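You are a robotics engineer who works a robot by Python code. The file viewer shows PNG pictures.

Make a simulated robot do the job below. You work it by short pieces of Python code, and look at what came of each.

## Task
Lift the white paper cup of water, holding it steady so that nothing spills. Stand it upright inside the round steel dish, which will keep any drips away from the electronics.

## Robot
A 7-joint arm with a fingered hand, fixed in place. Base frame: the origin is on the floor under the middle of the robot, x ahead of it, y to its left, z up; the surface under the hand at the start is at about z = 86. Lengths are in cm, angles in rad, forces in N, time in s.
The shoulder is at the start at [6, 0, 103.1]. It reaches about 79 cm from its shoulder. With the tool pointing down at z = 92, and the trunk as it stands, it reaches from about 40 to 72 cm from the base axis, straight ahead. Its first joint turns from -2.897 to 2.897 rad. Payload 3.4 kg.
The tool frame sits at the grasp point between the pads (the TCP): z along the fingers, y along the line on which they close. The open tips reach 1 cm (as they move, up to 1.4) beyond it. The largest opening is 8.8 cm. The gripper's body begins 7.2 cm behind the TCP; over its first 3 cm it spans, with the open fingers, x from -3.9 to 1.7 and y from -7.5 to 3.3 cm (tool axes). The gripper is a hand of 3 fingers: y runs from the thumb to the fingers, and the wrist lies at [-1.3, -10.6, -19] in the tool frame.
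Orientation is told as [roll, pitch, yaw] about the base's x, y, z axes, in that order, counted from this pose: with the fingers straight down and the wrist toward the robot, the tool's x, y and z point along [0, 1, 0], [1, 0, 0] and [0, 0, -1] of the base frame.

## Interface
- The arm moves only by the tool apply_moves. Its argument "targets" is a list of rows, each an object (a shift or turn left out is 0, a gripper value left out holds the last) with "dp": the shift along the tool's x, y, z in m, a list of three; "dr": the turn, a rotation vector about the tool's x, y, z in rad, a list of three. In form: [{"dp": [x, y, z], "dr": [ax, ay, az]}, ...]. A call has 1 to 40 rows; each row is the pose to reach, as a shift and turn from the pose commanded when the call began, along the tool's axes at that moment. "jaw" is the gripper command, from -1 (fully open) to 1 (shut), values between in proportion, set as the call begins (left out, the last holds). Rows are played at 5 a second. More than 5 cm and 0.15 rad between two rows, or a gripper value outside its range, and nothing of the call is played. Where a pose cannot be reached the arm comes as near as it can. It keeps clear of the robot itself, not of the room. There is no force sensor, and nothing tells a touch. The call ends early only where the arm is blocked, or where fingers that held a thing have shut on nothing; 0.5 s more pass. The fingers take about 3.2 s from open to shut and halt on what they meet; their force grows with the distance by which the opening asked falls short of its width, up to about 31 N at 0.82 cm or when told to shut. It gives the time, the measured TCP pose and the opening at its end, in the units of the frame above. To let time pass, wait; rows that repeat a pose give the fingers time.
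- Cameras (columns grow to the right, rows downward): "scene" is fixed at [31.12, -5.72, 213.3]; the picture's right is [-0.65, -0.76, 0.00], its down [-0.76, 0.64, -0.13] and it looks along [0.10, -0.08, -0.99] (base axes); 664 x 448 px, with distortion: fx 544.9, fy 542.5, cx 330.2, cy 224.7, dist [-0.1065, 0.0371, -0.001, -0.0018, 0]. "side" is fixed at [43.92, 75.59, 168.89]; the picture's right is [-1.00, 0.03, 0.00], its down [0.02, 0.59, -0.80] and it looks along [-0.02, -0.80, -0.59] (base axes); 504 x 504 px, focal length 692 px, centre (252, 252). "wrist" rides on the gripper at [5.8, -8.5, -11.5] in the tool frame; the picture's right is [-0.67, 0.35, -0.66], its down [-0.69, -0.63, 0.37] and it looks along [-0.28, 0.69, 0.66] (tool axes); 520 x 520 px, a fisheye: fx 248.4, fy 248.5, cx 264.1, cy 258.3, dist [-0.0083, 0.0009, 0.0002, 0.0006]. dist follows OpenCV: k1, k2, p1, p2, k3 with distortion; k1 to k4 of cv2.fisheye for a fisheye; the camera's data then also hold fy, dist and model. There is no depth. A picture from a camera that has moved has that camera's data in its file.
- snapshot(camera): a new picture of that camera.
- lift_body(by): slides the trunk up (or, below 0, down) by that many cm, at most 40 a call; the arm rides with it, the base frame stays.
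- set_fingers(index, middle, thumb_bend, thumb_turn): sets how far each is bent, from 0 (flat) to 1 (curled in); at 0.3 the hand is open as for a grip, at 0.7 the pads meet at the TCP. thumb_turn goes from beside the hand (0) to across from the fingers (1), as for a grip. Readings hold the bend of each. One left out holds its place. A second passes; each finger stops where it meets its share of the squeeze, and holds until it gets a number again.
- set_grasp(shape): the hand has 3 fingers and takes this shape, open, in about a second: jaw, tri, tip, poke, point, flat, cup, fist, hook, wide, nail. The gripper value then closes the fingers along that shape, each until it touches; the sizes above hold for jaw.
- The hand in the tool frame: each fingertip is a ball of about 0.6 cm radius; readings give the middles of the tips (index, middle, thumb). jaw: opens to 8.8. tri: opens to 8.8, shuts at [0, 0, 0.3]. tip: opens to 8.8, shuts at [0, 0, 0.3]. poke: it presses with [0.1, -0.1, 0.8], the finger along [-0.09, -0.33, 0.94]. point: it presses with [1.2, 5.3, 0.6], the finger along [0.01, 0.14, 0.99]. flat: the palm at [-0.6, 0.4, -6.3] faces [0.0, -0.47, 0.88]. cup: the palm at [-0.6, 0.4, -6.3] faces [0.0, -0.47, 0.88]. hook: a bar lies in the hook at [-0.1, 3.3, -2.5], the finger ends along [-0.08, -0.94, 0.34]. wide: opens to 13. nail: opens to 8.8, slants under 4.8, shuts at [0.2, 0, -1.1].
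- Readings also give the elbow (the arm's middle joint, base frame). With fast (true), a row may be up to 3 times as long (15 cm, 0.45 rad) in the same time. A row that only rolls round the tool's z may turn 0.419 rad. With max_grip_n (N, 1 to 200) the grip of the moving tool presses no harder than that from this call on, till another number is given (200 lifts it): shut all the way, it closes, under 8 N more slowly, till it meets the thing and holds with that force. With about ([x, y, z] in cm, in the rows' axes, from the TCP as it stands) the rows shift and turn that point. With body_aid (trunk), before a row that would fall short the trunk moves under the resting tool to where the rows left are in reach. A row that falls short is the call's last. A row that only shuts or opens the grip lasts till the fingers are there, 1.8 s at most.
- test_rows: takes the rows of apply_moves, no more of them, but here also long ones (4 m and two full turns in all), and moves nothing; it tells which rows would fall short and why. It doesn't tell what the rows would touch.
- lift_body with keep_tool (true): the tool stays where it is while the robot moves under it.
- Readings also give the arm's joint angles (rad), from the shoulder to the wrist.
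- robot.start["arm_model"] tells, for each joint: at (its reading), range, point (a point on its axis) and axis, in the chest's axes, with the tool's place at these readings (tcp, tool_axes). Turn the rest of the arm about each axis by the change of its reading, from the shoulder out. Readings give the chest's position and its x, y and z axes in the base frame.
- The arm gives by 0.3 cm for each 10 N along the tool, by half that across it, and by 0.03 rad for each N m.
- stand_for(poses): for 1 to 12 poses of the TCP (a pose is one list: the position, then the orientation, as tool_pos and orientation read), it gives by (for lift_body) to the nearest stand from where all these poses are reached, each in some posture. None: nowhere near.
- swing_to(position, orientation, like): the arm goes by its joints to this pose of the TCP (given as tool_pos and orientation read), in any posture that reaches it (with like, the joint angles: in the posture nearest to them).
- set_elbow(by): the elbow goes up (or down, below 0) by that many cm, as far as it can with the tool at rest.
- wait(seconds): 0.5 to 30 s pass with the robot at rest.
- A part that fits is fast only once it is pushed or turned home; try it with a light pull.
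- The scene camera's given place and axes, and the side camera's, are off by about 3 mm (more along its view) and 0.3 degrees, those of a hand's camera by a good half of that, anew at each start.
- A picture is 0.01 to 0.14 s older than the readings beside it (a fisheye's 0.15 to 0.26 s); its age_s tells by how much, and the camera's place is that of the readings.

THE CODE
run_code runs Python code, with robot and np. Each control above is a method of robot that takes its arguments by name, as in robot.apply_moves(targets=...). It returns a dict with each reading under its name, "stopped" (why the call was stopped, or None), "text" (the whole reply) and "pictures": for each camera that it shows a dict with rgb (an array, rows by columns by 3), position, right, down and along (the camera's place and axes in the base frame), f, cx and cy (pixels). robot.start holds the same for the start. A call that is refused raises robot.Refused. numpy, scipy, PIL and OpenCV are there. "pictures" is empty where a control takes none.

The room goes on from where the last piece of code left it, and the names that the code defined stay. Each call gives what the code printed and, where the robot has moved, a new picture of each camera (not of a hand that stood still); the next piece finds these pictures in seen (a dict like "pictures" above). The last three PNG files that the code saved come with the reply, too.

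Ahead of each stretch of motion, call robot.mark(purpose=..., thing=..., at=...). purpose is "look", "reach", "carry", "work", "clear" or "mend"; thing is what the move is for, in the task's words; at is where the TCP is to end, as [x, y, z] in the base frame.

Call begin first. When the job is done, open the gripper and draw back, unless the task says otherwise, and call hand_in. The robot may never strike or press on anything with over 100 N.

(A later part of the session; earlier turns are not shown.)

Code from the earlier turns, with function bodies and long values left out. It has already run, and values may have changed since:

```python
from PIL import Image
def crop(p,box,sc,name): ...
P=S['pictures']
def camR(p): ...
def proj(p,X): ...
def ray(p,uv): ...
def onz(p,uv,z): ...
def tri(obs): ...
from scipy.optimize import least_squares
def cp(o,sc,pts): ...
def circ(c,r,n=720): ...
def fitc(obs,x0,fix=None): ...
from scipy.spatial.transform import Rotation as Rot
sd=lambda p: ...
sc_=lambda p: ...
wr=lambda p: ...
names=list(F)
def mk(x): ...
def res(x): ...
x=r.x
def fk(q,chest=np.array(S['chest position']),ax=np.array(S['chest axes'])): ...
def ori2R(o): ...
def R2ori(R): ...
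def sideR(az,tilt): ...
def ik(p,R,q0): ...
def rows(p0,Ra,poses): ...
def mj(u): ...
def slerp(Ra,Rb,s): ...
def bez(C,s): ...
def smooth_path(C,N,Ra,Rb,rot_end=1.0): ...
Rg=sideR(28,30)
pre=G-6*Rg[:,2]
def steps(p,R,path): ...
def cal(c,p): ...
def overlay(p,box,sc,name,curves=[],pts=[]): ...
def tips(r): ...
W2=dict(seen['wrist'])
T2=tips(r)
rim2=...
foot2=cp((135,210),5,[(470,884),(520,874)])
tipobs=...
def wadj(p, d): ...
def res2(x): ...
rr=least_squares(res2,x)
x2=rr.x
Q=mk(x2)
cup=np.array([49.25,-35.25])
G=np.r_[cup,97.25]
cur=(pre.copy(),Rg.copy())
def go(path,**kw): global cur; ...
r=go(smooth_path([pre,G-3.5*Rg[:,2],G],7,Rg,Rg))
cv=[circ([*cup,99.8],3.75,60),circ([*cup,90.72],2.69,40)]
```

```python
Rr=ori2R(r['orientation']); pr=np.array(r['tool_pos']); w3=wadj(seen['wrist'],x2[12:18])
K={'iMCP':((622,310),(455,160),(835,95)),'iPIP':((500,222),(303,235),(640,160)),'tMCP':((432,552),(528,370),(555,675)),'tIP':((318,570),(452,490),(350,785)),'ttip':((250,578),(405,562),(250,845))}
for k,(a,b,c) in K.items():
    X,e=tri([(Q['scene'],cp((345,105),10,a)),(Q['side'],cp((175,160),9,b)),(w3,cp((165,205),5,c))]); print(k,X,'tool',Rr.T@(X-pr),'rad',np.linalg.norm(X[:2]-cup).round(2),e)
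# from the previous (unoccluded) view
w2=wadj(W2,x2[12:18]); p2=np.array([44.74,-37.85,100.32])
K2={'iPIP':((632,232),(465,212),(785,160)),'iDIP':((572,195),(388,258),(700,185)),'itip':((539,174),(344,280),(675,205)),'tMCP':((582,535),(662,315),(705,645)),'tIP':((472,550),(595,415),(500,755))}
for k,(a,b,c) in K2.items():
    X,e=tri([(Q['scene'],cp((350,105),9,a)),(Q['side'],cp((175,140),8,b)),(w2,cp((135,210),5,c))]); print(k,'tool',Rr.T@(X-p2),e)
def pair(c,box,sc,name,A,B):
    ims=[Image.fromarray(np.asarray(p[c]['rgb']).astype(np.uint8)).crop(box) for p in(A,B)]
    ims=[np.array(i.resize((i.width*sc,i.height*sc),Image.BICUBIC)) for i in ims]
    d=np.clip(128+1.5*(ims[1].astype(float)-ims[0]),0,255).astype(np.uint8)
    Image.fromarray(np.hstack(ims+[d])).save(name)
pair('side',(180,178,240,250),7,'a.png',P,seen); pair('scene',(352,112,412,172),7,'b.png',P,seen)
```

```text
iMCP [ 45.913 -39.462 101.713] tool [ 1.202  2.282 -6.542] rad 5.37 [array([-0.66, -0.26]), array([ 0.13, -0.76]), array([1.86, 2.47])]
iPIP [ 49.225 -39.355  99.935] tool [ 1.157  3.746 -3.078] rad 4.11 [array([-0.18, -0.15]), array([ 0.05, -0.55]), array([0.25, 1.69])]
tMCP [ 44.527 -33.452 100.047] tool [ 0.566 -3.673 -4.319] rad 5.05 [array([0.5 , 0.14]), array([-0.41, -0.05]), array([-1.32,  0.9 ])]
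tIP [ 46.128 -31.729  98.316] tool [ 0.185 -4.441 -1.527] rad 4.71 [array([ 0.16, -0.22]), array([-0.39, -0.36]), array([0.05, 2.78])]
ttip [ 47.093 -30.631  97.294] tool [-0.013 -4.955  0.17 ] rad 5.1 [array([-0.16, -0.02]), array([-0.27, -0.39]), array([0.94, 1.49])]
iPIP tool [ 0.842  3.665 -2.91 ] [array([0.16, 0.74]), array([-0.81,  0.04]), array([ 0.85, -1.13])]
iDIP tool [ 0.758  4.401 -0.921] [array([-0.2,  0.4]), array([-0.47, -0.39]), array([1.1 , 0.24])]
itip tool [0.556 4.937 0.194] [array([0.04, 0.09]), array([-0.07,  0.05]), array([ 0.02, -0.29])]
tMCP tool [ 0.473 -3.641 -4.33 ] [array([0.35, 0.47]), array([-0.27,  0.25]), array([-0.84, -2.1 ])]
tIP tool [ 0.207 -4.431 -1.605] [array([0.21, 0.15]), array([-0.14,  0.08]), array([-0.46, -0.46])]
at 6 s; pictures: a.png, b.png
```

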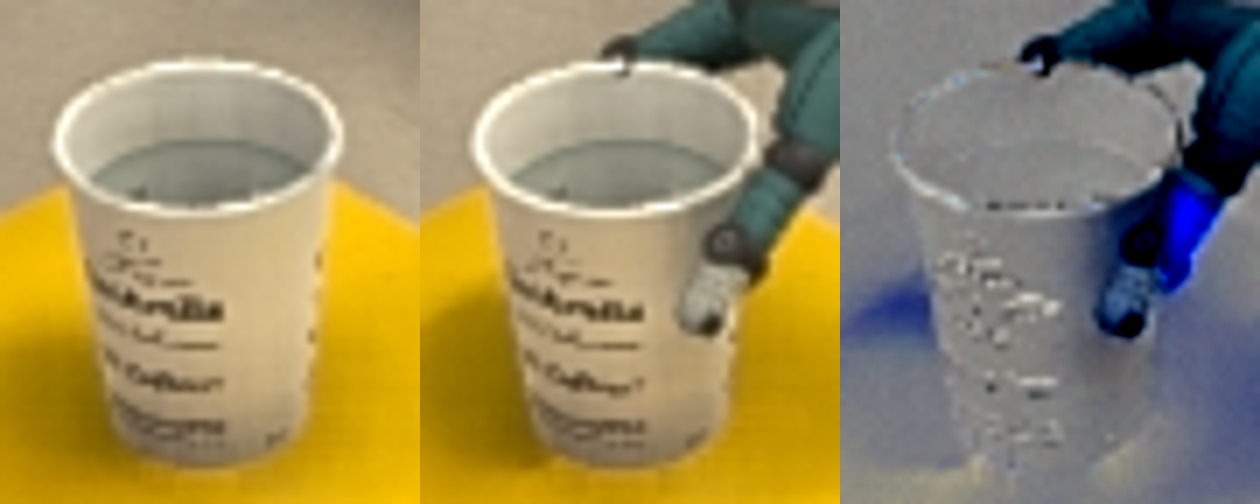

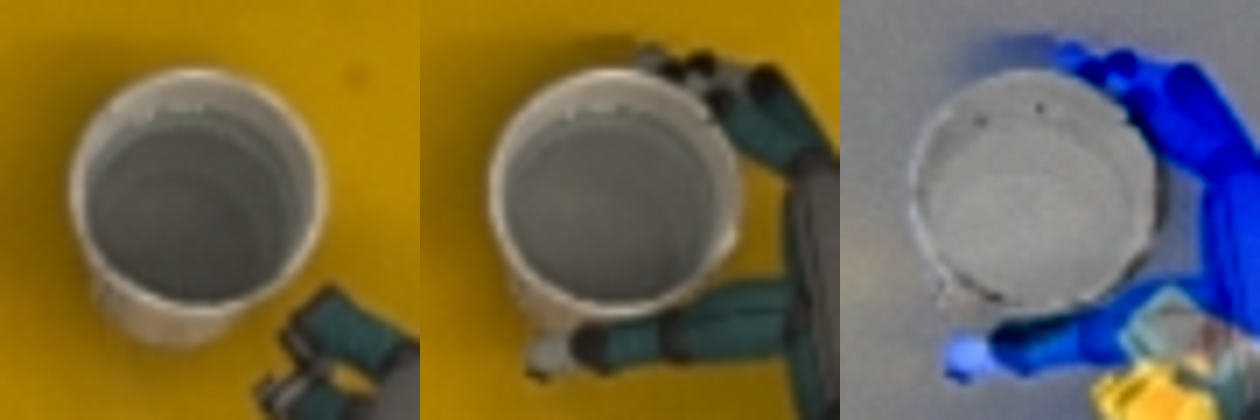

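```python
fing={'i':(np.array([[1.0,2.3,-6.5],[.8,3.7,-2.95],[.65,4.4,-.95],[.5,4.84,.21]]),[.85,.7,.62,.6]),
'm':(np.array([[-1.2,2.3,-6.7],[-1.05,3.75,-2.9],[-.97,4.5,-.85],[-.92,4.99,.4]]),[.85,.7,.62,.6]),
't':(np.array([[.9,-2.4,-8.5],[.5,-3.65,-4.3],[.2,-4.5,-1.6],[-.02,-5.07,.05]]),[1.4,.9,.75,.68])}
def sdist(X):
    rr=np.hypot(X[:,0],X[:,1]); z=X[:,2]
    t=np.clip((z-90.72)/9.05,0,1); wall=np.where(z<99.77,(rr-(2.69+t*(3.66-2.69)))*.994,np.hypot(rr-3.66,z-99.77))
    rimd=np.hypot(rr-3.75,z-99.75)-.15
    return wall,rimd
def closure(tilt,back,z,lat=0):
    R=sideR(0,tilt); p=np.array([-back,lat,z]); out=[]
    for k,(J,rad) in fing.items():
        s=np.linspace(0,3,91); pts=np.array([np.interp(s,range(4),J[:,i]) for i in range(3)]).T; ra=np.interp(s,range(4),rad)
        for a in np.arange(0,.4,.002):
            X=(Rot.from_rotvec([a if k!='t' else -a,0,0]).apply(pts-J[0])+J[0]); W=X@R.T+p; w,rm=sdist(W); w-=ra; rm-=ra
            if w.min()<0: break
        i=w.argmin(); out.append(f"{k}: s={s[i]:.1f} phi={np.degrees(np.arctan2(-W[i,0],abs(W[i,1]))):.0f} z={W[i,2]:.1f} tipy={X[-1,1]:.2f} rim={rm.min():.2f}")
    print(tilt,back,z,' | '.join(out))
for tl in(30,22,15):
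    for b,z in((0,97.3),(1.0,97.0),(1.0,96.6),(1.2,96.6),(1.0,96.2)): closure(tl,b,z)
print('tray top corner',onz(Q['scene'],[sc_((200,790)),sc_((760,850)),sc_((260,140))],90.8),'flange',onz(Q['scene'],[sc_((85,890))],86.5))
for tl in(30,22):
    R=sideR(56,tl); p=np.array([54.35,.45,93.1])-1.0*np.array([np.cos(.977),np.sin(.977),0])
    print(tl,[ (p+R@np.array(v)).round(1) for v in([-3.9,3.3,-7.2],[-3.9,-7.5,-7.2],[-1.3,-6.4,-13.4],[-1.3,-10.6,-19])])
```

```text
30 0 97.3 i: s=1.0 phi=32 z=99.5 tipy=4.84 rim=-0.29 | m: s=1.8 phi=21 z=97.0 tipy=4.19 rim=0.99 | t: s=1.7 phi=25 z=98.7 tipy=-4.60 rim=-0.11
30 1.0 97.0 i: s=1.8 phi=23 z=98.1 tipy=4.20 rim=0.16 | m: s=2.7 phi=17 z=96.0 tipy=3.76 rim=1.68 | t: s=2.4 phi=22 z=97.5 tipy=-4.04 rim=0.40
30 1.0 96.6 i: s=1.9 phi=23 z=97.7 tipy=4.14 rim=0.36 | m: s=2.7 phi=17 z=95.6 tipy=3.72 rim=1.99 | t: s=2.4 phi=22 z=97.1 tipy=-3.99 rim=0.61
30 1.2 96.6 i: s=2.0 phi=22 z=97.5 tipy=4.05 rim=0.45 | m: s=2.9 phi=16 z=95.5 tipy=3.66 rim=2.09 | t: s=2.6 phi=21 z=96.8 tipy=-3.90 rim=0.71
30 1.0 96.2 i: s=1.9 phi=22 z=97.3 tipy=4.09 rim=0.59 | m: s=2.8 phi=16 z=95.2 tipy=3.68 rim=2.30 | t: s=2.4 phi=22 z=96.6 tipy=-3.94 rim=0.84
22 0 97.3 i: s=1.3 phi=25 z=98.8 tipy=4.68 rim=-0.05 | m: s=1.8 phi=19 z=96.8 tipy=4.19 rim=1.49 | t: s=1.9 phi=22 z=98.2 tipy=-4.48 rim=0.19
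22 1.0 97.0 i: s=2.0 phi=21 z=97.9 tipy=4.12 rim=0.49 | m: s=2.7 phi=16 z=96.0 tipy=3.81 rim=2.11 | t: s=2.6 phi=20 z=97.2 tipy=-4.01 rim=0.76
22 1.0 96.6 i: s=2.0 phi=21 z=97.5 tipy=4.07 rim=0.76 | m: s=2.7 phi=15 z=95.6 tipy=3.76 rim=2.45 | t: s=2.6 phi=20 z=96.8 tipy=-3.97 rim=1.04
22 1.2 96.6 i: s=2.3 phi=20 z=97.3 tipy=3.99 rim=0.84 | m: s=2.9 phi=15 z=95.5 tipy=3.71 rim=2.53 | t: s=2.7 phi=19 z=96.7 tipy=-3.90 rim=1.13
22 1.0 96.2 i: s=2.1 phi=20 z=97.0 tipy=4.02 rim=1.04 | m: s=2.7 phi=15 z=95.2 tipy=3.72 rim=2.80 | t: s=2.6 phi=19 z=96.4 tipy=-3.92 rim=1.32
15 0 97.3 i: s=1.5 phi=22 z=98.5 tipy=4.54 rim=0.24 | m: s=1.8 phi=18 z=96.6 tipy=4.19 rim=1.92 | t: s=2.0 phi=20 z=97.9 tipy=-4.43 rim=0.53
15 1.0 97.0 i: s=2.2 phi=19 z=97.7 tipy=4.07 rim=0.79 | m: s=2.6 phi=15 z=96.0 tipy=3.84 rim=2.46 | t: s=2.7 phi=18 z=97.1 tipy=-4.01 rim=1.09
15 1.0 96.6 i: s=2.3 phi=18 z=97.3 tipy=4.03 rim=1.10 | m: s=2.7 phi=14 z=95.6 tipy=3.79 rim=2.82 | t: s=2.7 phi=18 z=96.7 tipy=-3.96 rim=1.40
15 1.2 96.6 i: s=2.5 phi=18 z=97.2 tipy=3.96 rim=1.17 | m: s=2.8 phi=14 z=95.6 tipy=3.74 rim=2.87 | t: s=2.8 phi=17 z=96.6 tipy=-3.90 rim=1.48
15 1.0 96.2 i: s=2.3 phi=18 z=96.9 tipy=3.98 rim=1.43 | m: s=2.7 phi=14 z=95.2 tipy=3.75 rim=3.19 | t: s=2.7 phi=17 z=96.3 tipy=-3.92 rim=1.72
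tray top corner [[ 47.086 -17.281  90.8  ]
 [ 31.63  -31.931  90.8  ]
 [ 65.228 -35.714  90.8  ]] flange [[ 47.523 -11.715  86.5  ]]
30 [array([51.9, -9. , 93.3]), array([43. , -3. , 93.3]), array([41.6, -7. , 98.7]), array([ 35.4,  -8.6, 101.5])]
22 [array([52. , -9. , 92.2]), array([43. , -2.9, 92.2]), array([41.3, -7.5, 96.9]), array([34.9, -9.5, 99. ])]
at 6 s; pictures: none, as the robot has not moved
```

```python
Rg2=sideR(28,22); Rd=sideR(56,22)
fw=np.array([np.cos(np.radians(28)),np.sin(np.radians(28)),0])
G2=np.r_[cup,96.6]-1.2*fw
robot.mark(purpose='reach',thing='white paper cup of water',at=G2.tolist())
r=go(smooth_path([G,G-1.0*fw,G2],4,Rg,Rg2))
pre_close=r['pictures']
r=go([cur],jaw=1,max_grip_n=5)
```

```text
t: 7.5
tool_pos: [48.35, -35.67, 96.65]
orientation: [1.187, 0.002, -1.084]
grip_width: 8.77
shape: jaw
bend: [0.3, 0.3, 0.3, 0.97]
fingertips: [[0.5, 4.84, 0.21], [-0.92, 4.99, 0.4], [-0.02, -5.07, 0.05]]
joint angles: [1.169, 0.59, 0.18, 1.806, 1.888, 0.778, -1.105]
elbow: [13.36, -15.52, 122.75]
joints allow a turn about the tool's z of: [2.094, -1.92]
trunk travel left (down, up): [-50.4, 8.6]
chest position: [-0.14, -0.07, 102.98]
chest axes: [[1.0, 0.0, 0.0005], [0.0, 1.0, 0.0002], [-0.0005, -0.0002, 1.0]] 
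stopped None 
aim [ 48.19  -35.813  96.6  ] [ 1.187  0.    -1.082]
t: 9.4
tool_pos: [48.33, -35.62, 96.66]
orientation: [1.187, 0.003, -1.084]
grip_width: 5.61
shape: jaw
bend: [0.43, 0.45, 0.45, 0.99]
fingertips: [[0.55, 3.66, 0.24], [-0.9, 3.39, 0.33], [-0.06, -3.5, 0.19]]
joint angles: [1.169, 0.588, 0.18, 1.808, 1.888, 0.778, -1.105]
elbow: [13.27, -15.59, 122.93]
joints allow a turn about the tool's z of: [2.094, -1.92]
trunk travel left (down, up): [-50.4, 8.6]
chest position: [-0.13, -0.06, 102.98]
chest axes: [[1.0, 0.0, 0.0004], [0.0, 1.0, 0.0001], [-0.0004, -0.0001, 1.0]] 
stopped None 
aim [ 48.19  -35.813  96.6  ] [ 1.187  0.    -1.082]
at 9 s; pictures: scene, wrist, side
```

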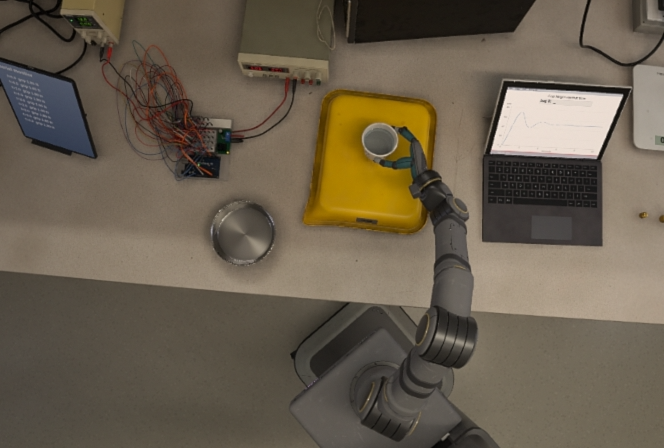

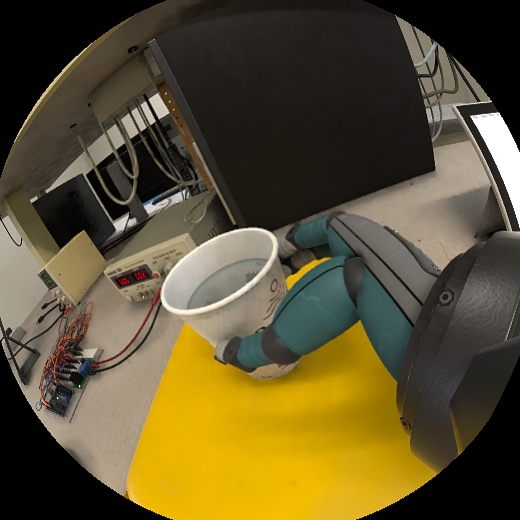

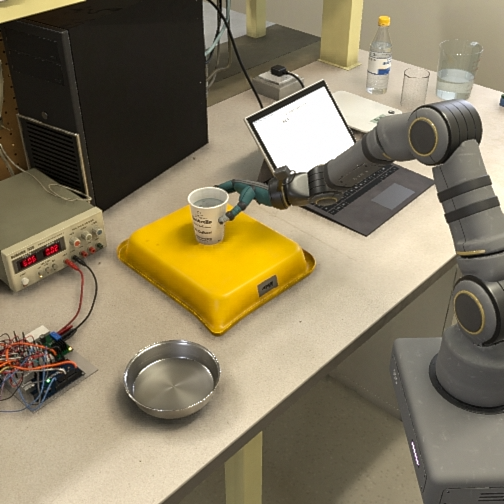

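```python
overlay(cal('scene',seen['scene']),(345,105,440,190),10,'a.png',cv,tips(r))
overlay(cal('side',seen['side']),(175,160,285,255),9,'b.png',cv,tips(r))
print(pre_close.keys())
pair('wrist',(150,205,335,395),3,'c.png',pre_close,seen)
gripped=dict(seen); r_grip=r
```

```text
dict_keys([])
Traceback (most recent call last):
  File "code15", line 5, in <module>
    pair('wrist',(150,205,335,395),3,'c.png',pre_close,seen)
    ~~~~^^^^^^^^^^^^^^^^^^^^^^^^^^^^^^^^^^^^^^^^^^^^^^^^^^^^
  File "code12", line 12, in pair
    ims=[Image.fromarray(np.asarray(p[c]['rgb']).astype(np.uint8)).crop(box) for p in(A,B)]
                                    ~^^^
KeyError: 'wrist'
at 9 s; pictures: a.png, b.png
```

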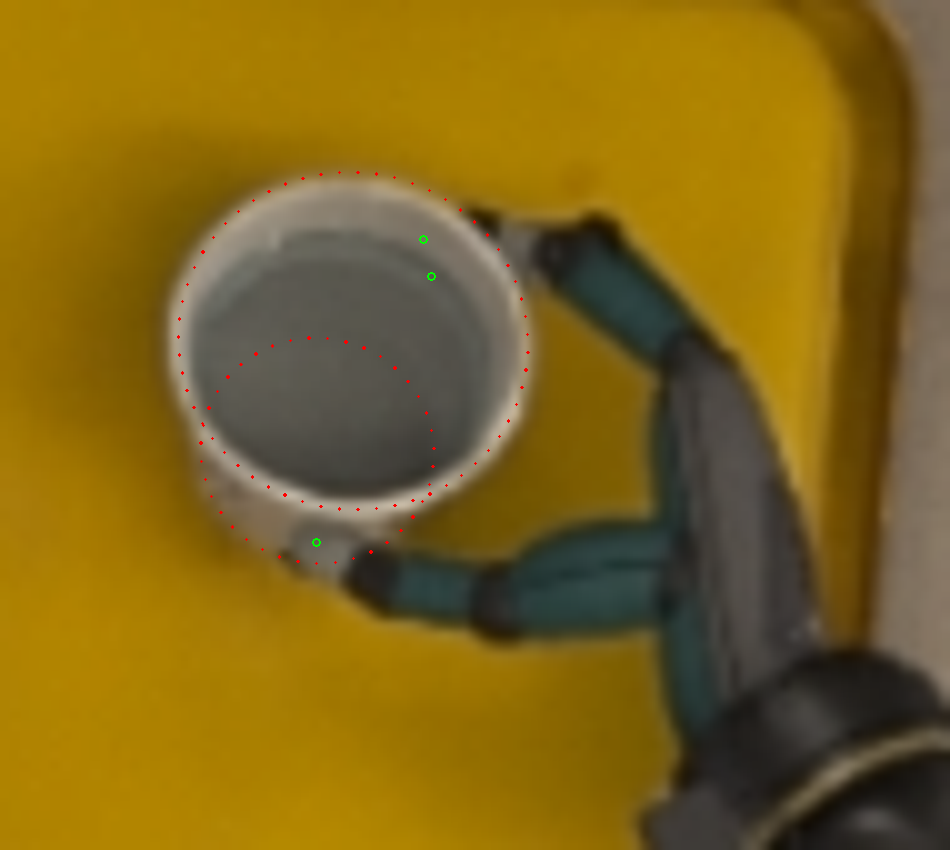

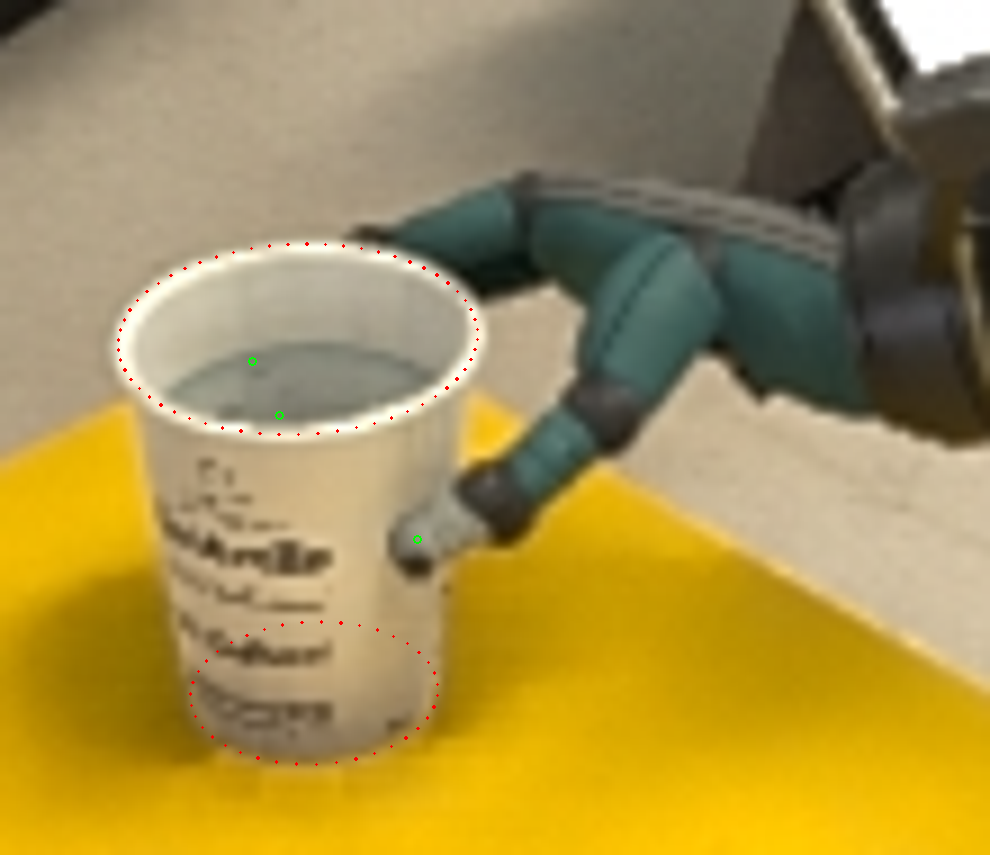

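```python
gripped=dict(seen); r_grip=r
dish=np.array([54.35,0.45]); fw2=np.array([np.cos(np.radians(56)),np.sin(np.radians(56)),0])
D2=np.r_[dish,96.6-3.5]-1.15*fw2
robot.mark(purpose='carry',thing='white paper cup of water',at=D2.tolist())
L1=G2+[0,0,1.0]
r=go(smooth_path([G2,L1],5,Rg2,Rg2))
now={c:robot.snapshot(camera=c)['pictures'][c] for c in('wrist','side')}
pair('wrist',(150,205,335,395),3,'c.png',gripped,now)
pair('side',(180,172,250,250),6,'a.png',gripped,now)
```

```text
t: 10.8
tool_pos: [48.45, -35.76, 97.54]
orientation: [1.185, 0.003, -1.084]
grip_width: 5.3
shape: jaw
bend: [0.45, 0.46, 0.46, 1.0]
fingertips: [[0.44, 3.38, 0.35], [-0.88, 3.2, 0.3], [-0.09, -3.39, 0.23]]
joint angles: [1.168, 0.565, 0.178, 1.805, 1.868, 0.771, -1.072]
elbow: [13.19, -15.14, 123.15]
joints allow a turn about the tool's z of: [2.094, -1.92]
trunk travel left (down, up): [-50.4, 8.6]
chest position: [-0.13, -0.08, 102.98]
chest axes: [[1.0, 0.0, 0.0003], [0.0, 1.0, 0.0003], [-0.0003, -0.0003, 1.0]] 
stopped None 
aim [ 48.19  -35.813  97.6  ] [ 1.187  0.    -1.082]
at 11 s; pictures: scene, wrist, side, c.png, a.png
```

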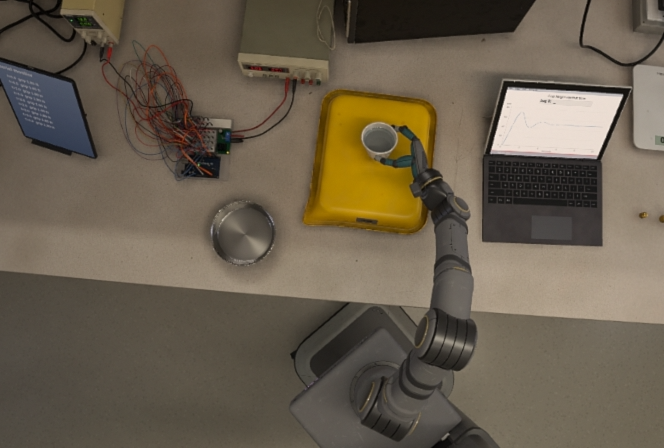

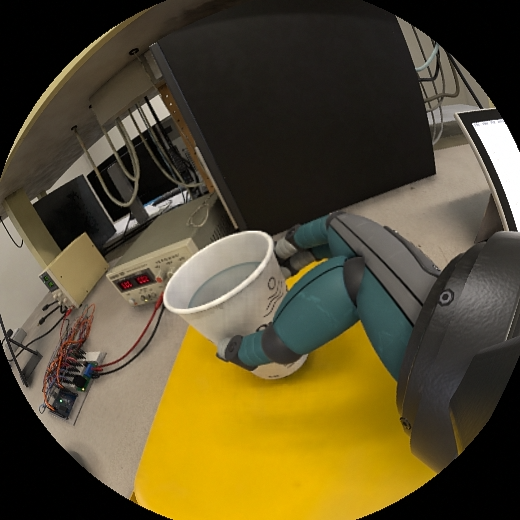

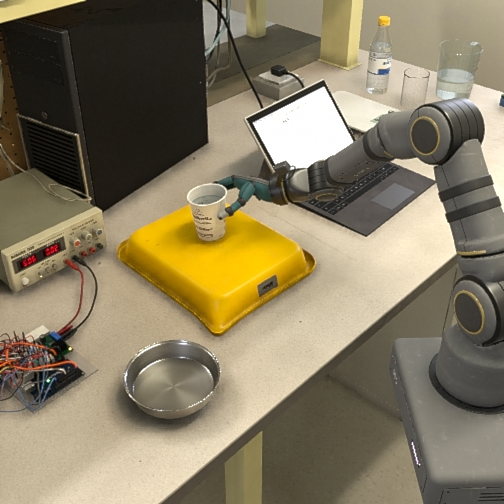

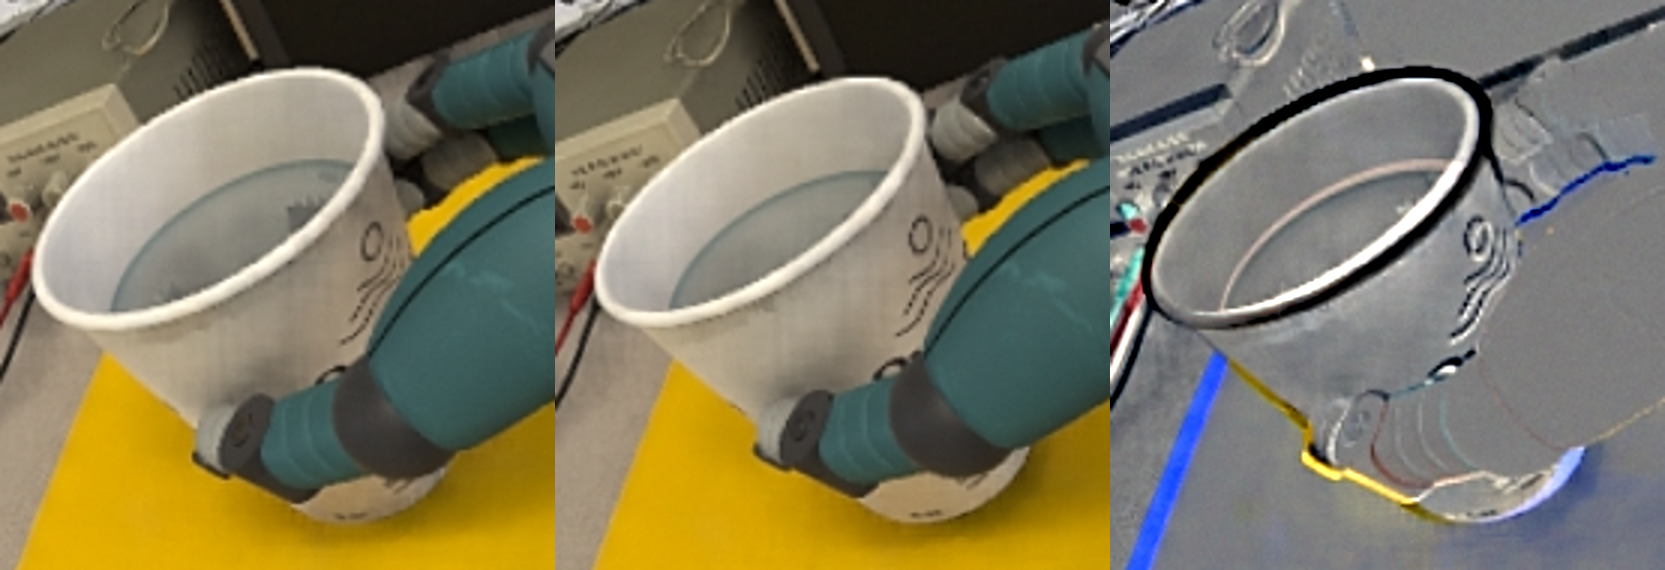

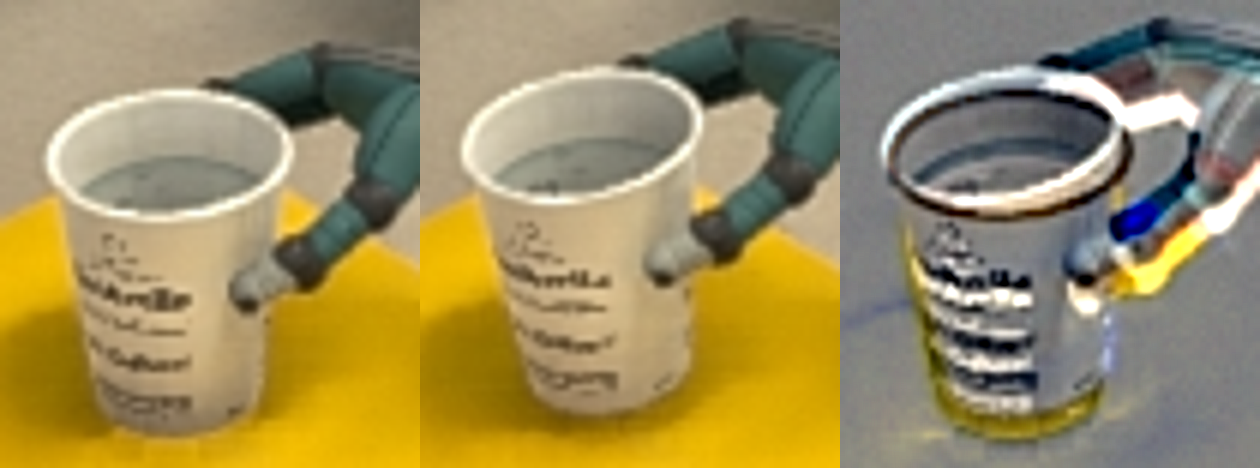

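```python
crop(seen['scene'],(340,105,420,185),10,'a.png')
crop(seen['side'],(170,175,250,255),10,'b.png')
crop(seen['wrist'],(150,215,330,395),6,'c.png')
lift1=dict(seen)
s=robot.snapshot(camera='wrist'); print(s['text'])
```

```text
taken
at 11 s; pictures: a.png, b.png, c.png
```

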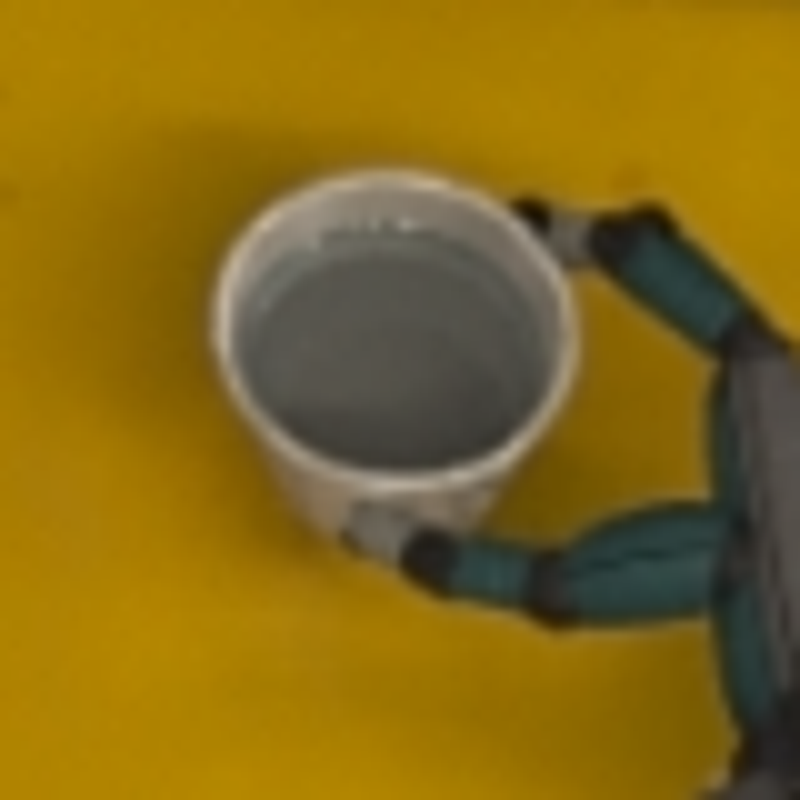

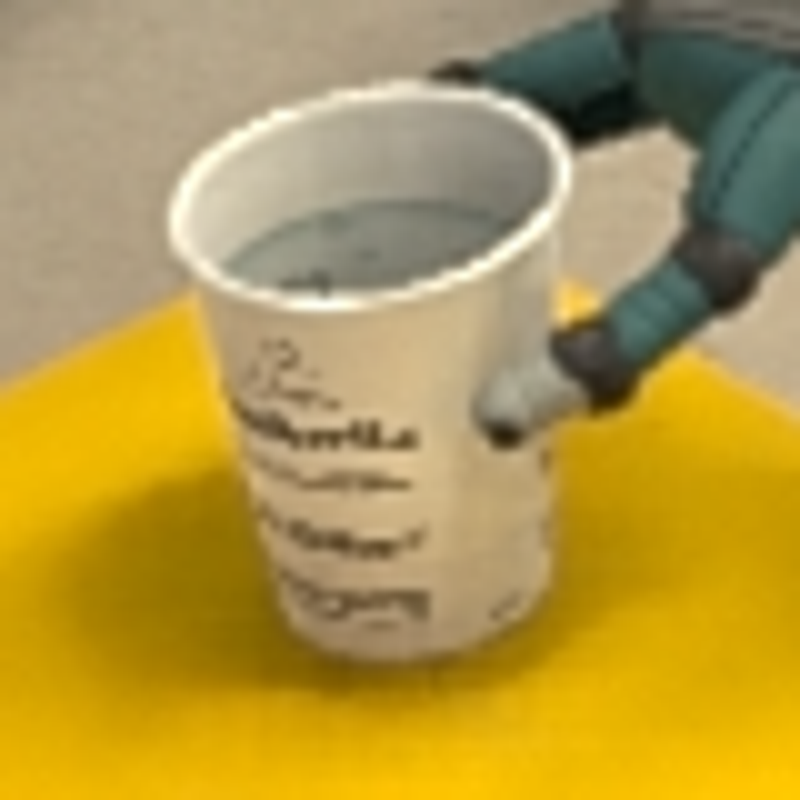

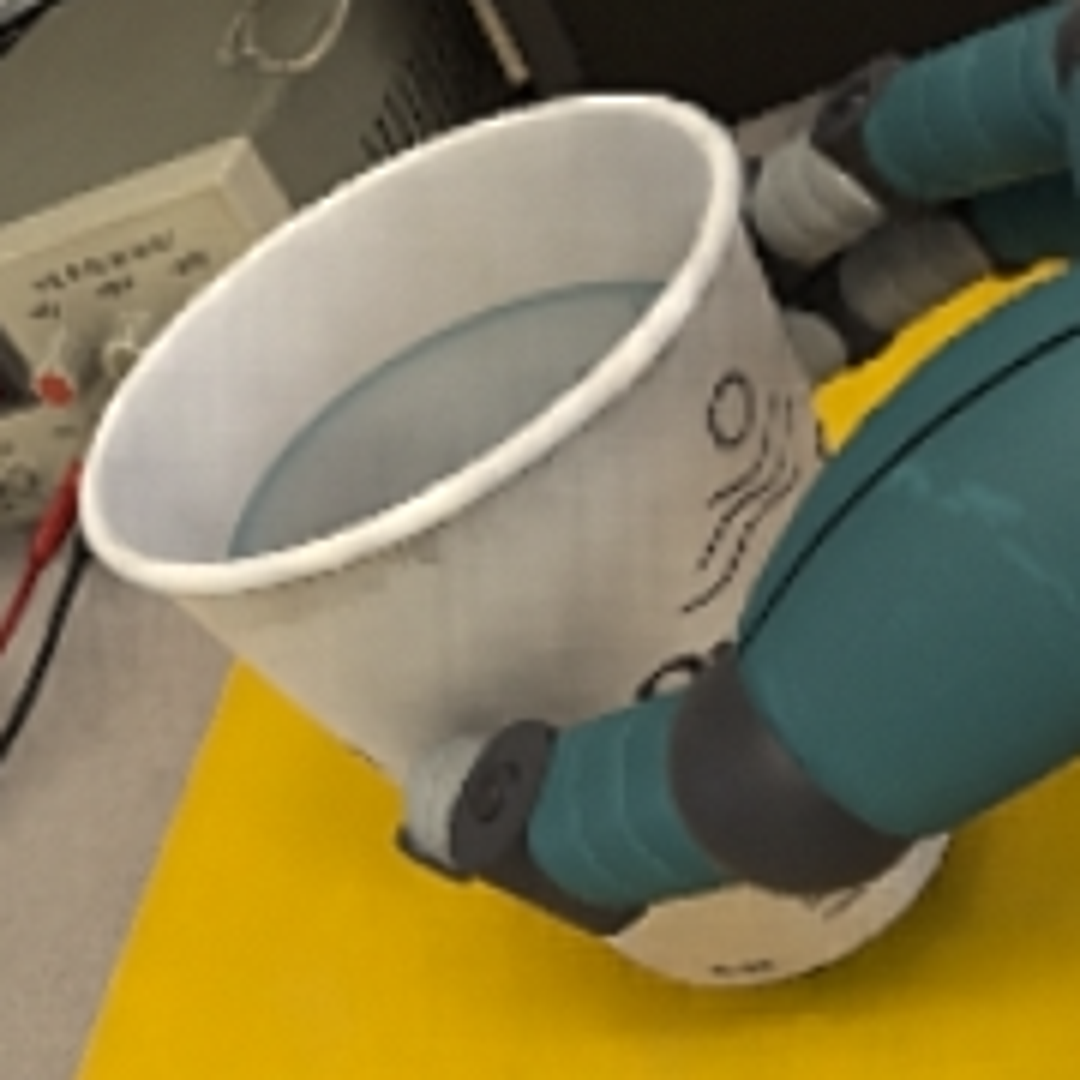

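```python
def cupcurves(v,az,n=720):
    c=v[:3];R=Rot.from_rotvec([v[3],v[4],0]).as_matrix(); a=np.linspace(0,2*np.pi,n)
    rr=3.75+v[5]*np.cos(2*(a-np.radians(az)))+v[6]
    return np.c_[rr*np.cos(a),rr*np.sin(a),np.full(n,9.12)]@R.T+c, np.c_[2.69*np.cos(a),2.69*np.sin(a),np.zeros(n)]@R.T+c,R
def fitcup(pics,rimo,footo,v0,az):
    cm={c:(wadj(p,x2[12:18]) if c=='wrist' else Q[c]) for c,p in pics.items()}
    def f(v):
        A,B,_=cupcurves(v,az,2000);out=[]
        for C,obs in((A,rimo),(B,footo)):
            for c,uv in obs.items():
                pp=proj(cm[c],C+(v[7:10] if c=='wrist' else 0))
                for u in uv:
                    i=np.argmin(np.linalg.norm(pp[:-1]-u,axis=1)); t=pp[i+1]-pp[i]; t/=np.linalg.norm(t); d=u-pp[i]
                    out.append((t[0]*d[1]-t[1]*d[0])/(.8 if c=='wrist' else .35))
        return np.r_[out,v[7:10]/.12]
    rr=least_squares(f,v0,diff_step=1e-4,x_scale=[1,1,1,.1,.1,1,1,1,1,1]); v=rr.x; A,B,R=cupcurves(v,az)
    print('foot',v[:3],'axis',R[:,2],'lean deg',np.degrees(np.arccos(R[2,2])).round(1),'toward',np.degrees(np.arctan2(R[1,2],R[0,2])).round(),'oval',v[5:7],'w',v[7:],'low',B[:,2].min().round(2),'rms',np.std(rr.fun).round(2)); return v
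rimo={'scene':cp((340,105),10,[(385,177),(222,325),(570,340),(400,483),(270,218),(520,225),(525,432),(275,435)]),
'side':cp((170,175),10,[(420,88),(178,220),(565,168),(320,304),(250,128),(520,105),(215,277),(480,262)]),
'wrist':cp((150,215),6,[(620,103),(725,175),(90,495),(200,580),(400,168),(220,292),(440,502),(630,360),(700,255),(120,400)])}
footo={'side':cp((170,175),10,[(390,665),(320,650),(480,645),(540,605)]),'wrist':cp((150,215),6,[(730,986),(640,958),(830,960),(900,910),(942,855)])}
v1=fitcup(lift1,rimo,footo,np.array([49,-35.3,91.6,.01,.05,.1,.01,.01,.01,.01]),28)
pair('wrist',(150,205,335,395),3,'c.png',now,{'wrist':robot.snapshot(camera='wrist')['pictures']['wrist']})
```

```text
foot [ 48.942 -35.618  91.514] axis [0.053 0.058 0.997] lean deg 4.5 toward 48.0 oval [ 0.202 -0.21 ] w [ 0.15  -0.203  0.161] low 91.3 rms 0.93
at 11 s; pictures: c.png
```

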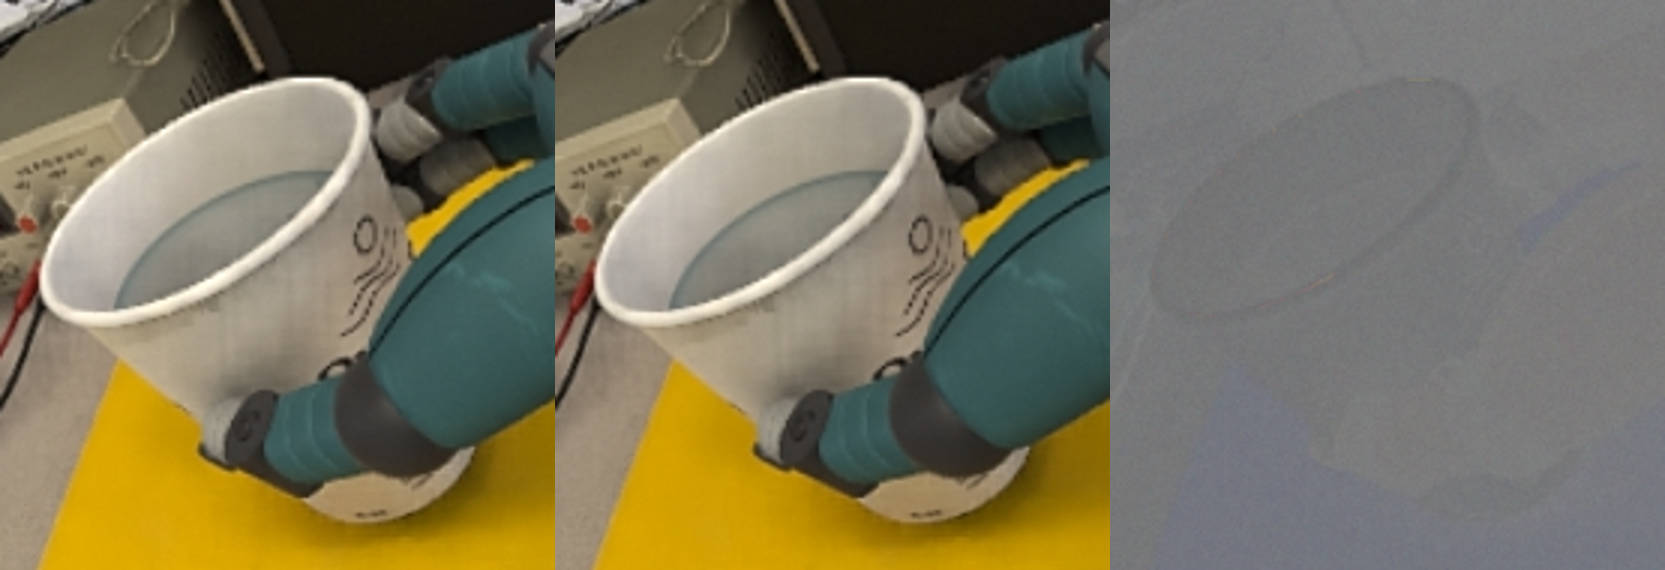

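```python
axis=cupcurves(v1,28)[2][:,2]
lev=Rot.from_rotvec(np.cross(axis,[0,0,1])).as_matrix()
Rd=Rot.from_euler('z',np.radians(27)).as_matrix()@lev@Rg2
foot_t=Rg2.T@(v1[:3]-L1)
D2=np.r_[dish,87.2]-Rd@foot_t
H=D2+[0,0,1.2]
C=[L1,L1+[0,0,4.5],np.r_[L1[:2]+[0,3],101.5],np.r_[H[:2]-[0,1],101.5],np.r_[H[:2],102],H]
path=smooth_path(C,34,Rg2,Rd,.9)
for p,R in path[::2]:
    f=p+R@foot_t; print(f.round(1),'from dish centre',np.linalg.norm(f[:2]-dish).round(1))
print(steps(L1,Rg2,path))
t=robot.test_rows(targets=rows(cur[0],cur[1],path+[(D2,Rd)])); print(t['text'])
ok=all((p+R@foot_t)[2]>92 for p,R in path if 3<np.linalg.norm((p+R@foot_t)[:2]-dish)<33)
print('clear',ok)
if ok and 'every row is in reach' in t['text']:
    robot.mark(purpose='carry',thing='white paper cup of water',at=D2.tolist())
    r=go(path)
```

```text
[ 48.9 -35.6  91.6] from dish centre 36.5
[ 48.9 -35.5  92.3] from dish centre 36.4
[ 49.  -34.9  93.5] from dish centre 35.7
[ 49.3 -33.   94.4] from dish centre 33.9
[ 49.6 -30.5  94.8] from dish centre 31.3
[ 50.1 -27.4  95.1] from dish centre 28.2
[ 50.6 -24.   95.2] from dish centre 24.7
[ 51.2 -20.3  95.3] from dish centre 21.0
[ 51.8 -16.5  95.3] from dish centre 17.1
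[ 52.4 -12.6  95.2] from dish centre 13.2
[52.9 -8.9 94.9] from dish centre 9.5
[53.5 -5.5 94.5] from dish centre 6.1
[53.9 -2.6 93.8] from dish centre 3.1
[54.2 -0.5 92.4] from dish centre 0.9
[54.3  0.3 90.6] from dish centre 0.1
[54.3  0.4 89.2] from dish centre 0.0
[54.3  0.4 88.5] from dish centre 0.0
(np.float64(1.906031669920243), np.float64(0.024503777432641594))
every row is in reach
fingertips at the last pose, as now bent (base frame): [[56.9, -2.1, 93.6], [56.5, -2.3, 92.3], [51.2, 1.6, 93.2]]
clear True
t: 18.1
tool_pos: [53.85, -0.42, 94.44]
orientation: [1.264, 0.024, -0.609]
grip_width: 5.41
shape: jaw
bend: [0.45, 0.46, 0.46, 1.0]
fingertips: [[0.58, 3.24, 0.43], [-0.96, 3.22, 0.35], [-0.1, -3.24, 0.21]]
joint angles: [0.773, 0.449, 0.466, 2.276, 2.365, 0.836, -1.566]
elbow: [17.07, -8.75, 125.37]
joints allow a turn about the tool's z of: [0.524, -2.269]
trunk travel left (down, up): [-50.4, 8.6]
chest position: [-0.1, -0.02, 102.94]
chest axes: [[1.0, 0.0, 0.0001], [0.0, 1.0, -0.0003], [-0.0001, 0.0003, 1.0]] 
stopped None 
aim [53.643 -0.526 94.416] [ 1.261  0.026 -0.61 ]
at 18 s; pictures: scene, wrist, side
```

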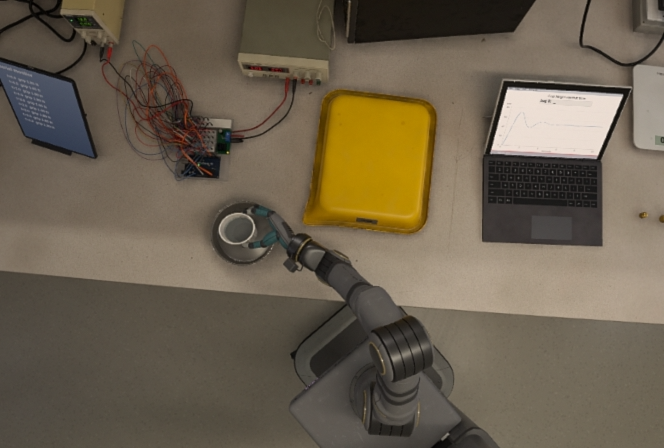

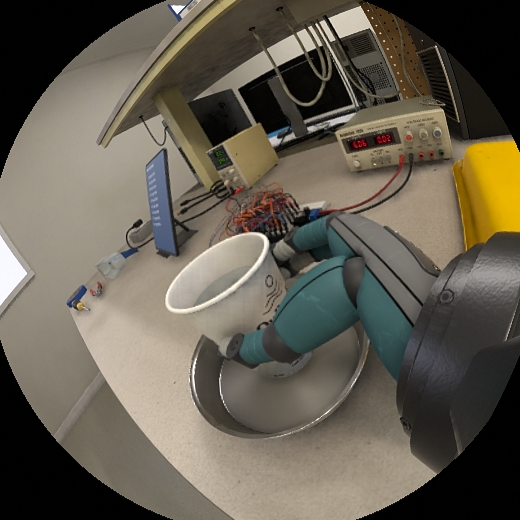

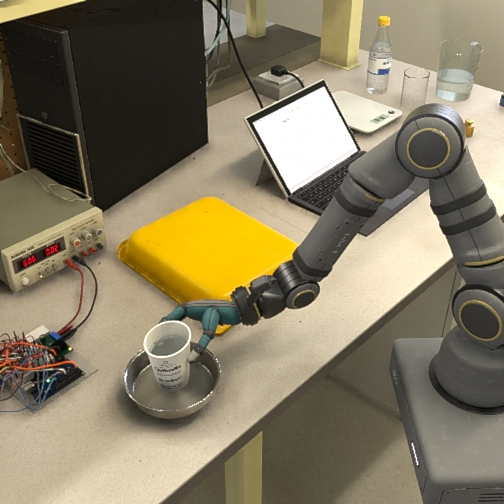

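```python
hov=dict(seen)
crop(seen['scene'],(200,190,290,280),10,'a.png')
crop(seen['side'],(115,305,230,425),8,'b.png')
crop(seen['wrist'],(150,215,330,395),6,'c.png')
```

```text
at 18 s; pictures: a.png, b.png, c.png
```

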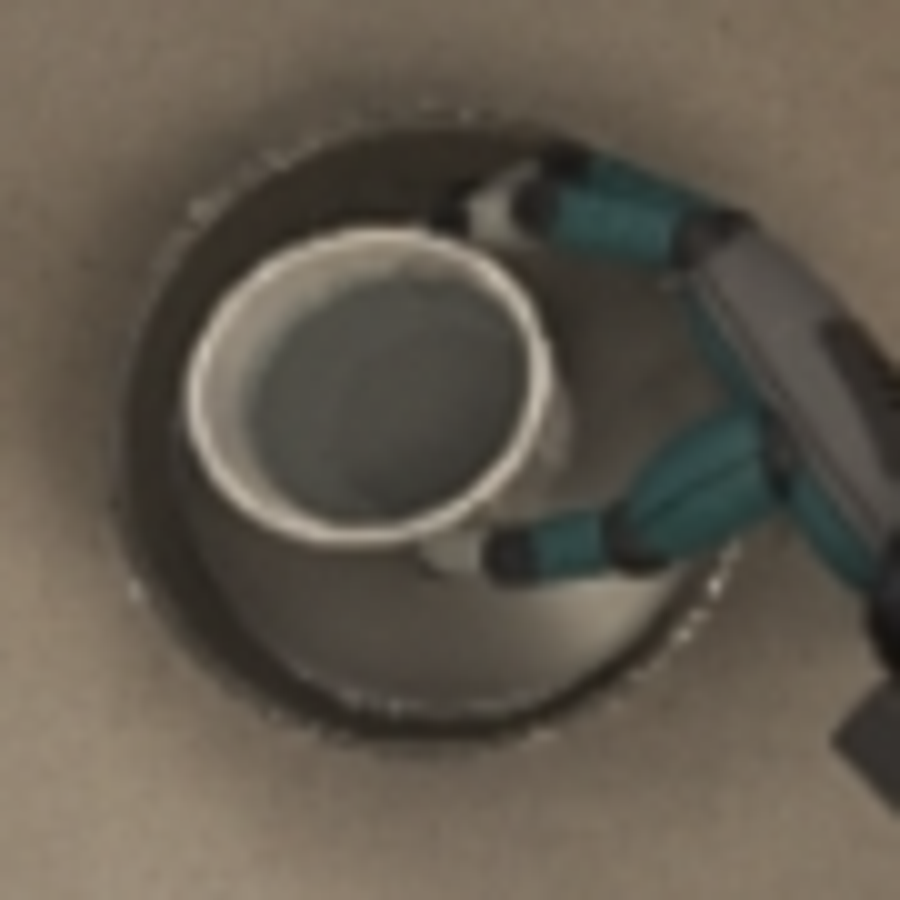

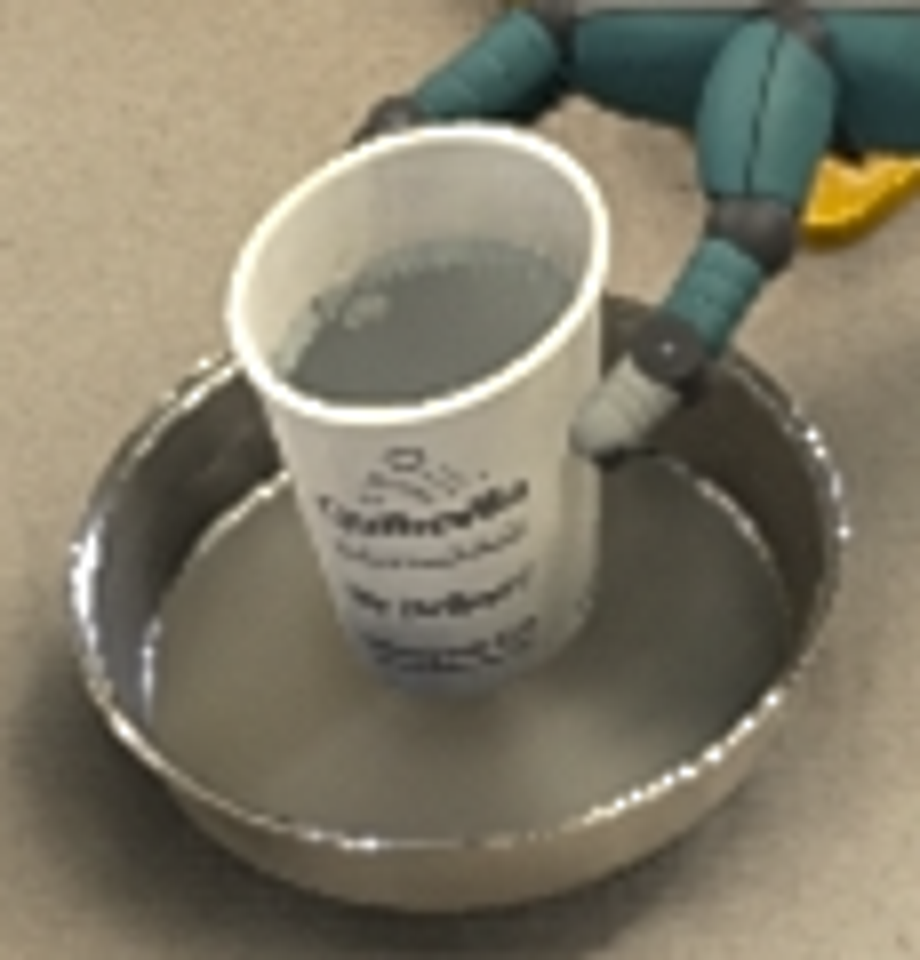

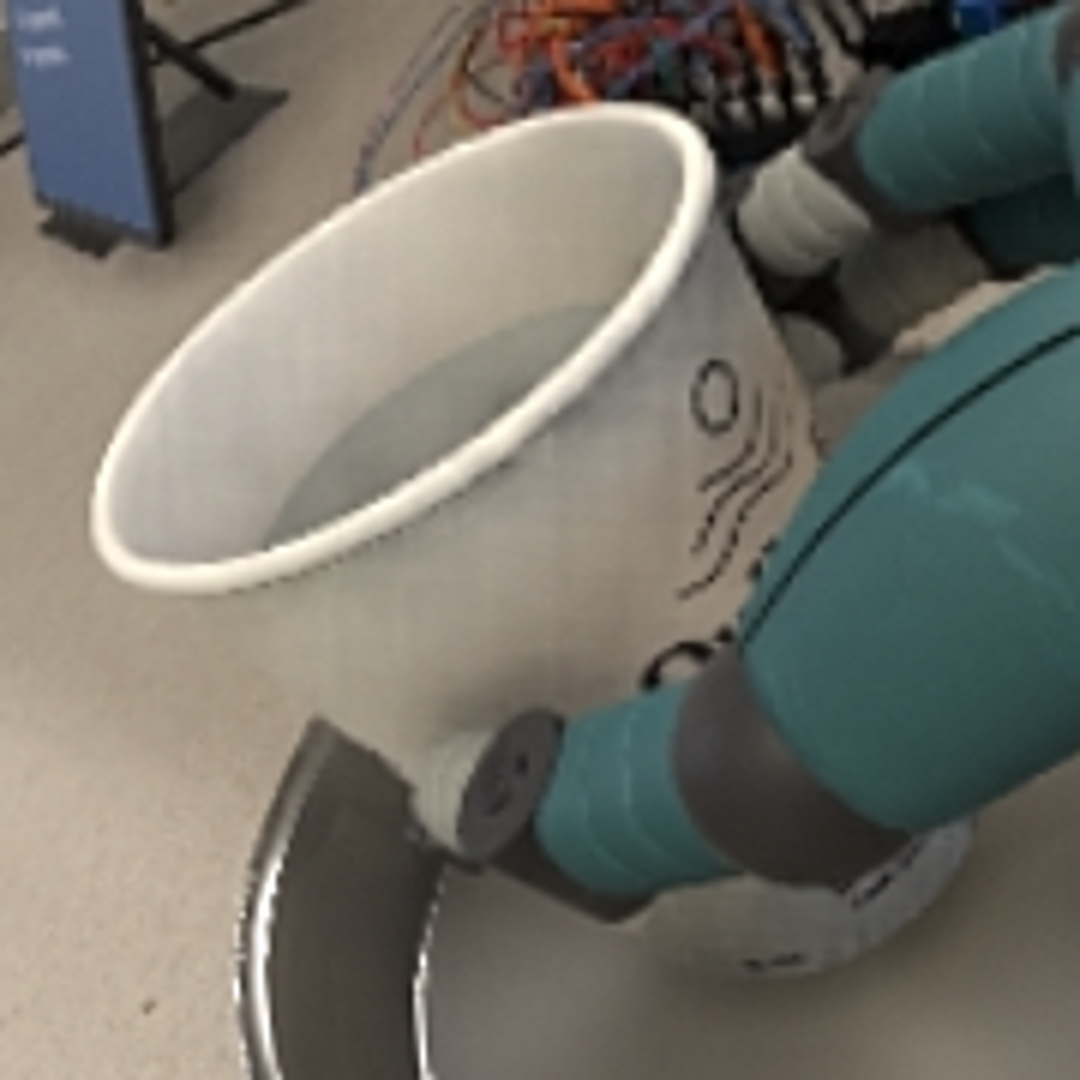

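```python
rimo={'scene':cp((200,190),10,[(385,234),(197,395),(543,375),(355,538),(255,280),(500,280),(490,485),(240,490)]),
'side':cp((115,305),8,[(465,132),(238,315),(600,240),(365,415),(315,180),(565,165),(275,385),(525,358)]),
'wrist':cp((150,215),6,[(620,110),(700,175),(103,510),(190,580),(400,183),(220,315),(440,480),(600,345),(670,255),(140,410)])}
footo={'side':cp((115,305),8,[(450,698),(385,685),(530,670),(585,620)]),'wrist':cp((150,215),6,[(770,979),(860,955),(930,900),(970,835)]),'scene':cp((200,190),10,[(570,430)])}
v2=fitcup(hov,rimo,footo,np.array([54.3,.4,88.4,.01,.01,.2,-.2,.01,.01,.01]),55)
w=wadj(hov['wrist'],x2[12:18])
overlay(w,(170,300,390,450),5,'a.png',[circ([54.34,.48,90.15],7.46,80),circ([54.34,.48,87.3],6.27,80),cupcurves(v2,55,50)[1]])
```

```text
foot [54.474 -0.072 88.479] axis [0.009 0.061 0.998] lean deg 3.5 toward 82.0 oval [ 0.272 -0.316] w [ 0.076 -0.014  0.184] low 88.31 rms 1.0
at 18 s; pictures: a.png
```

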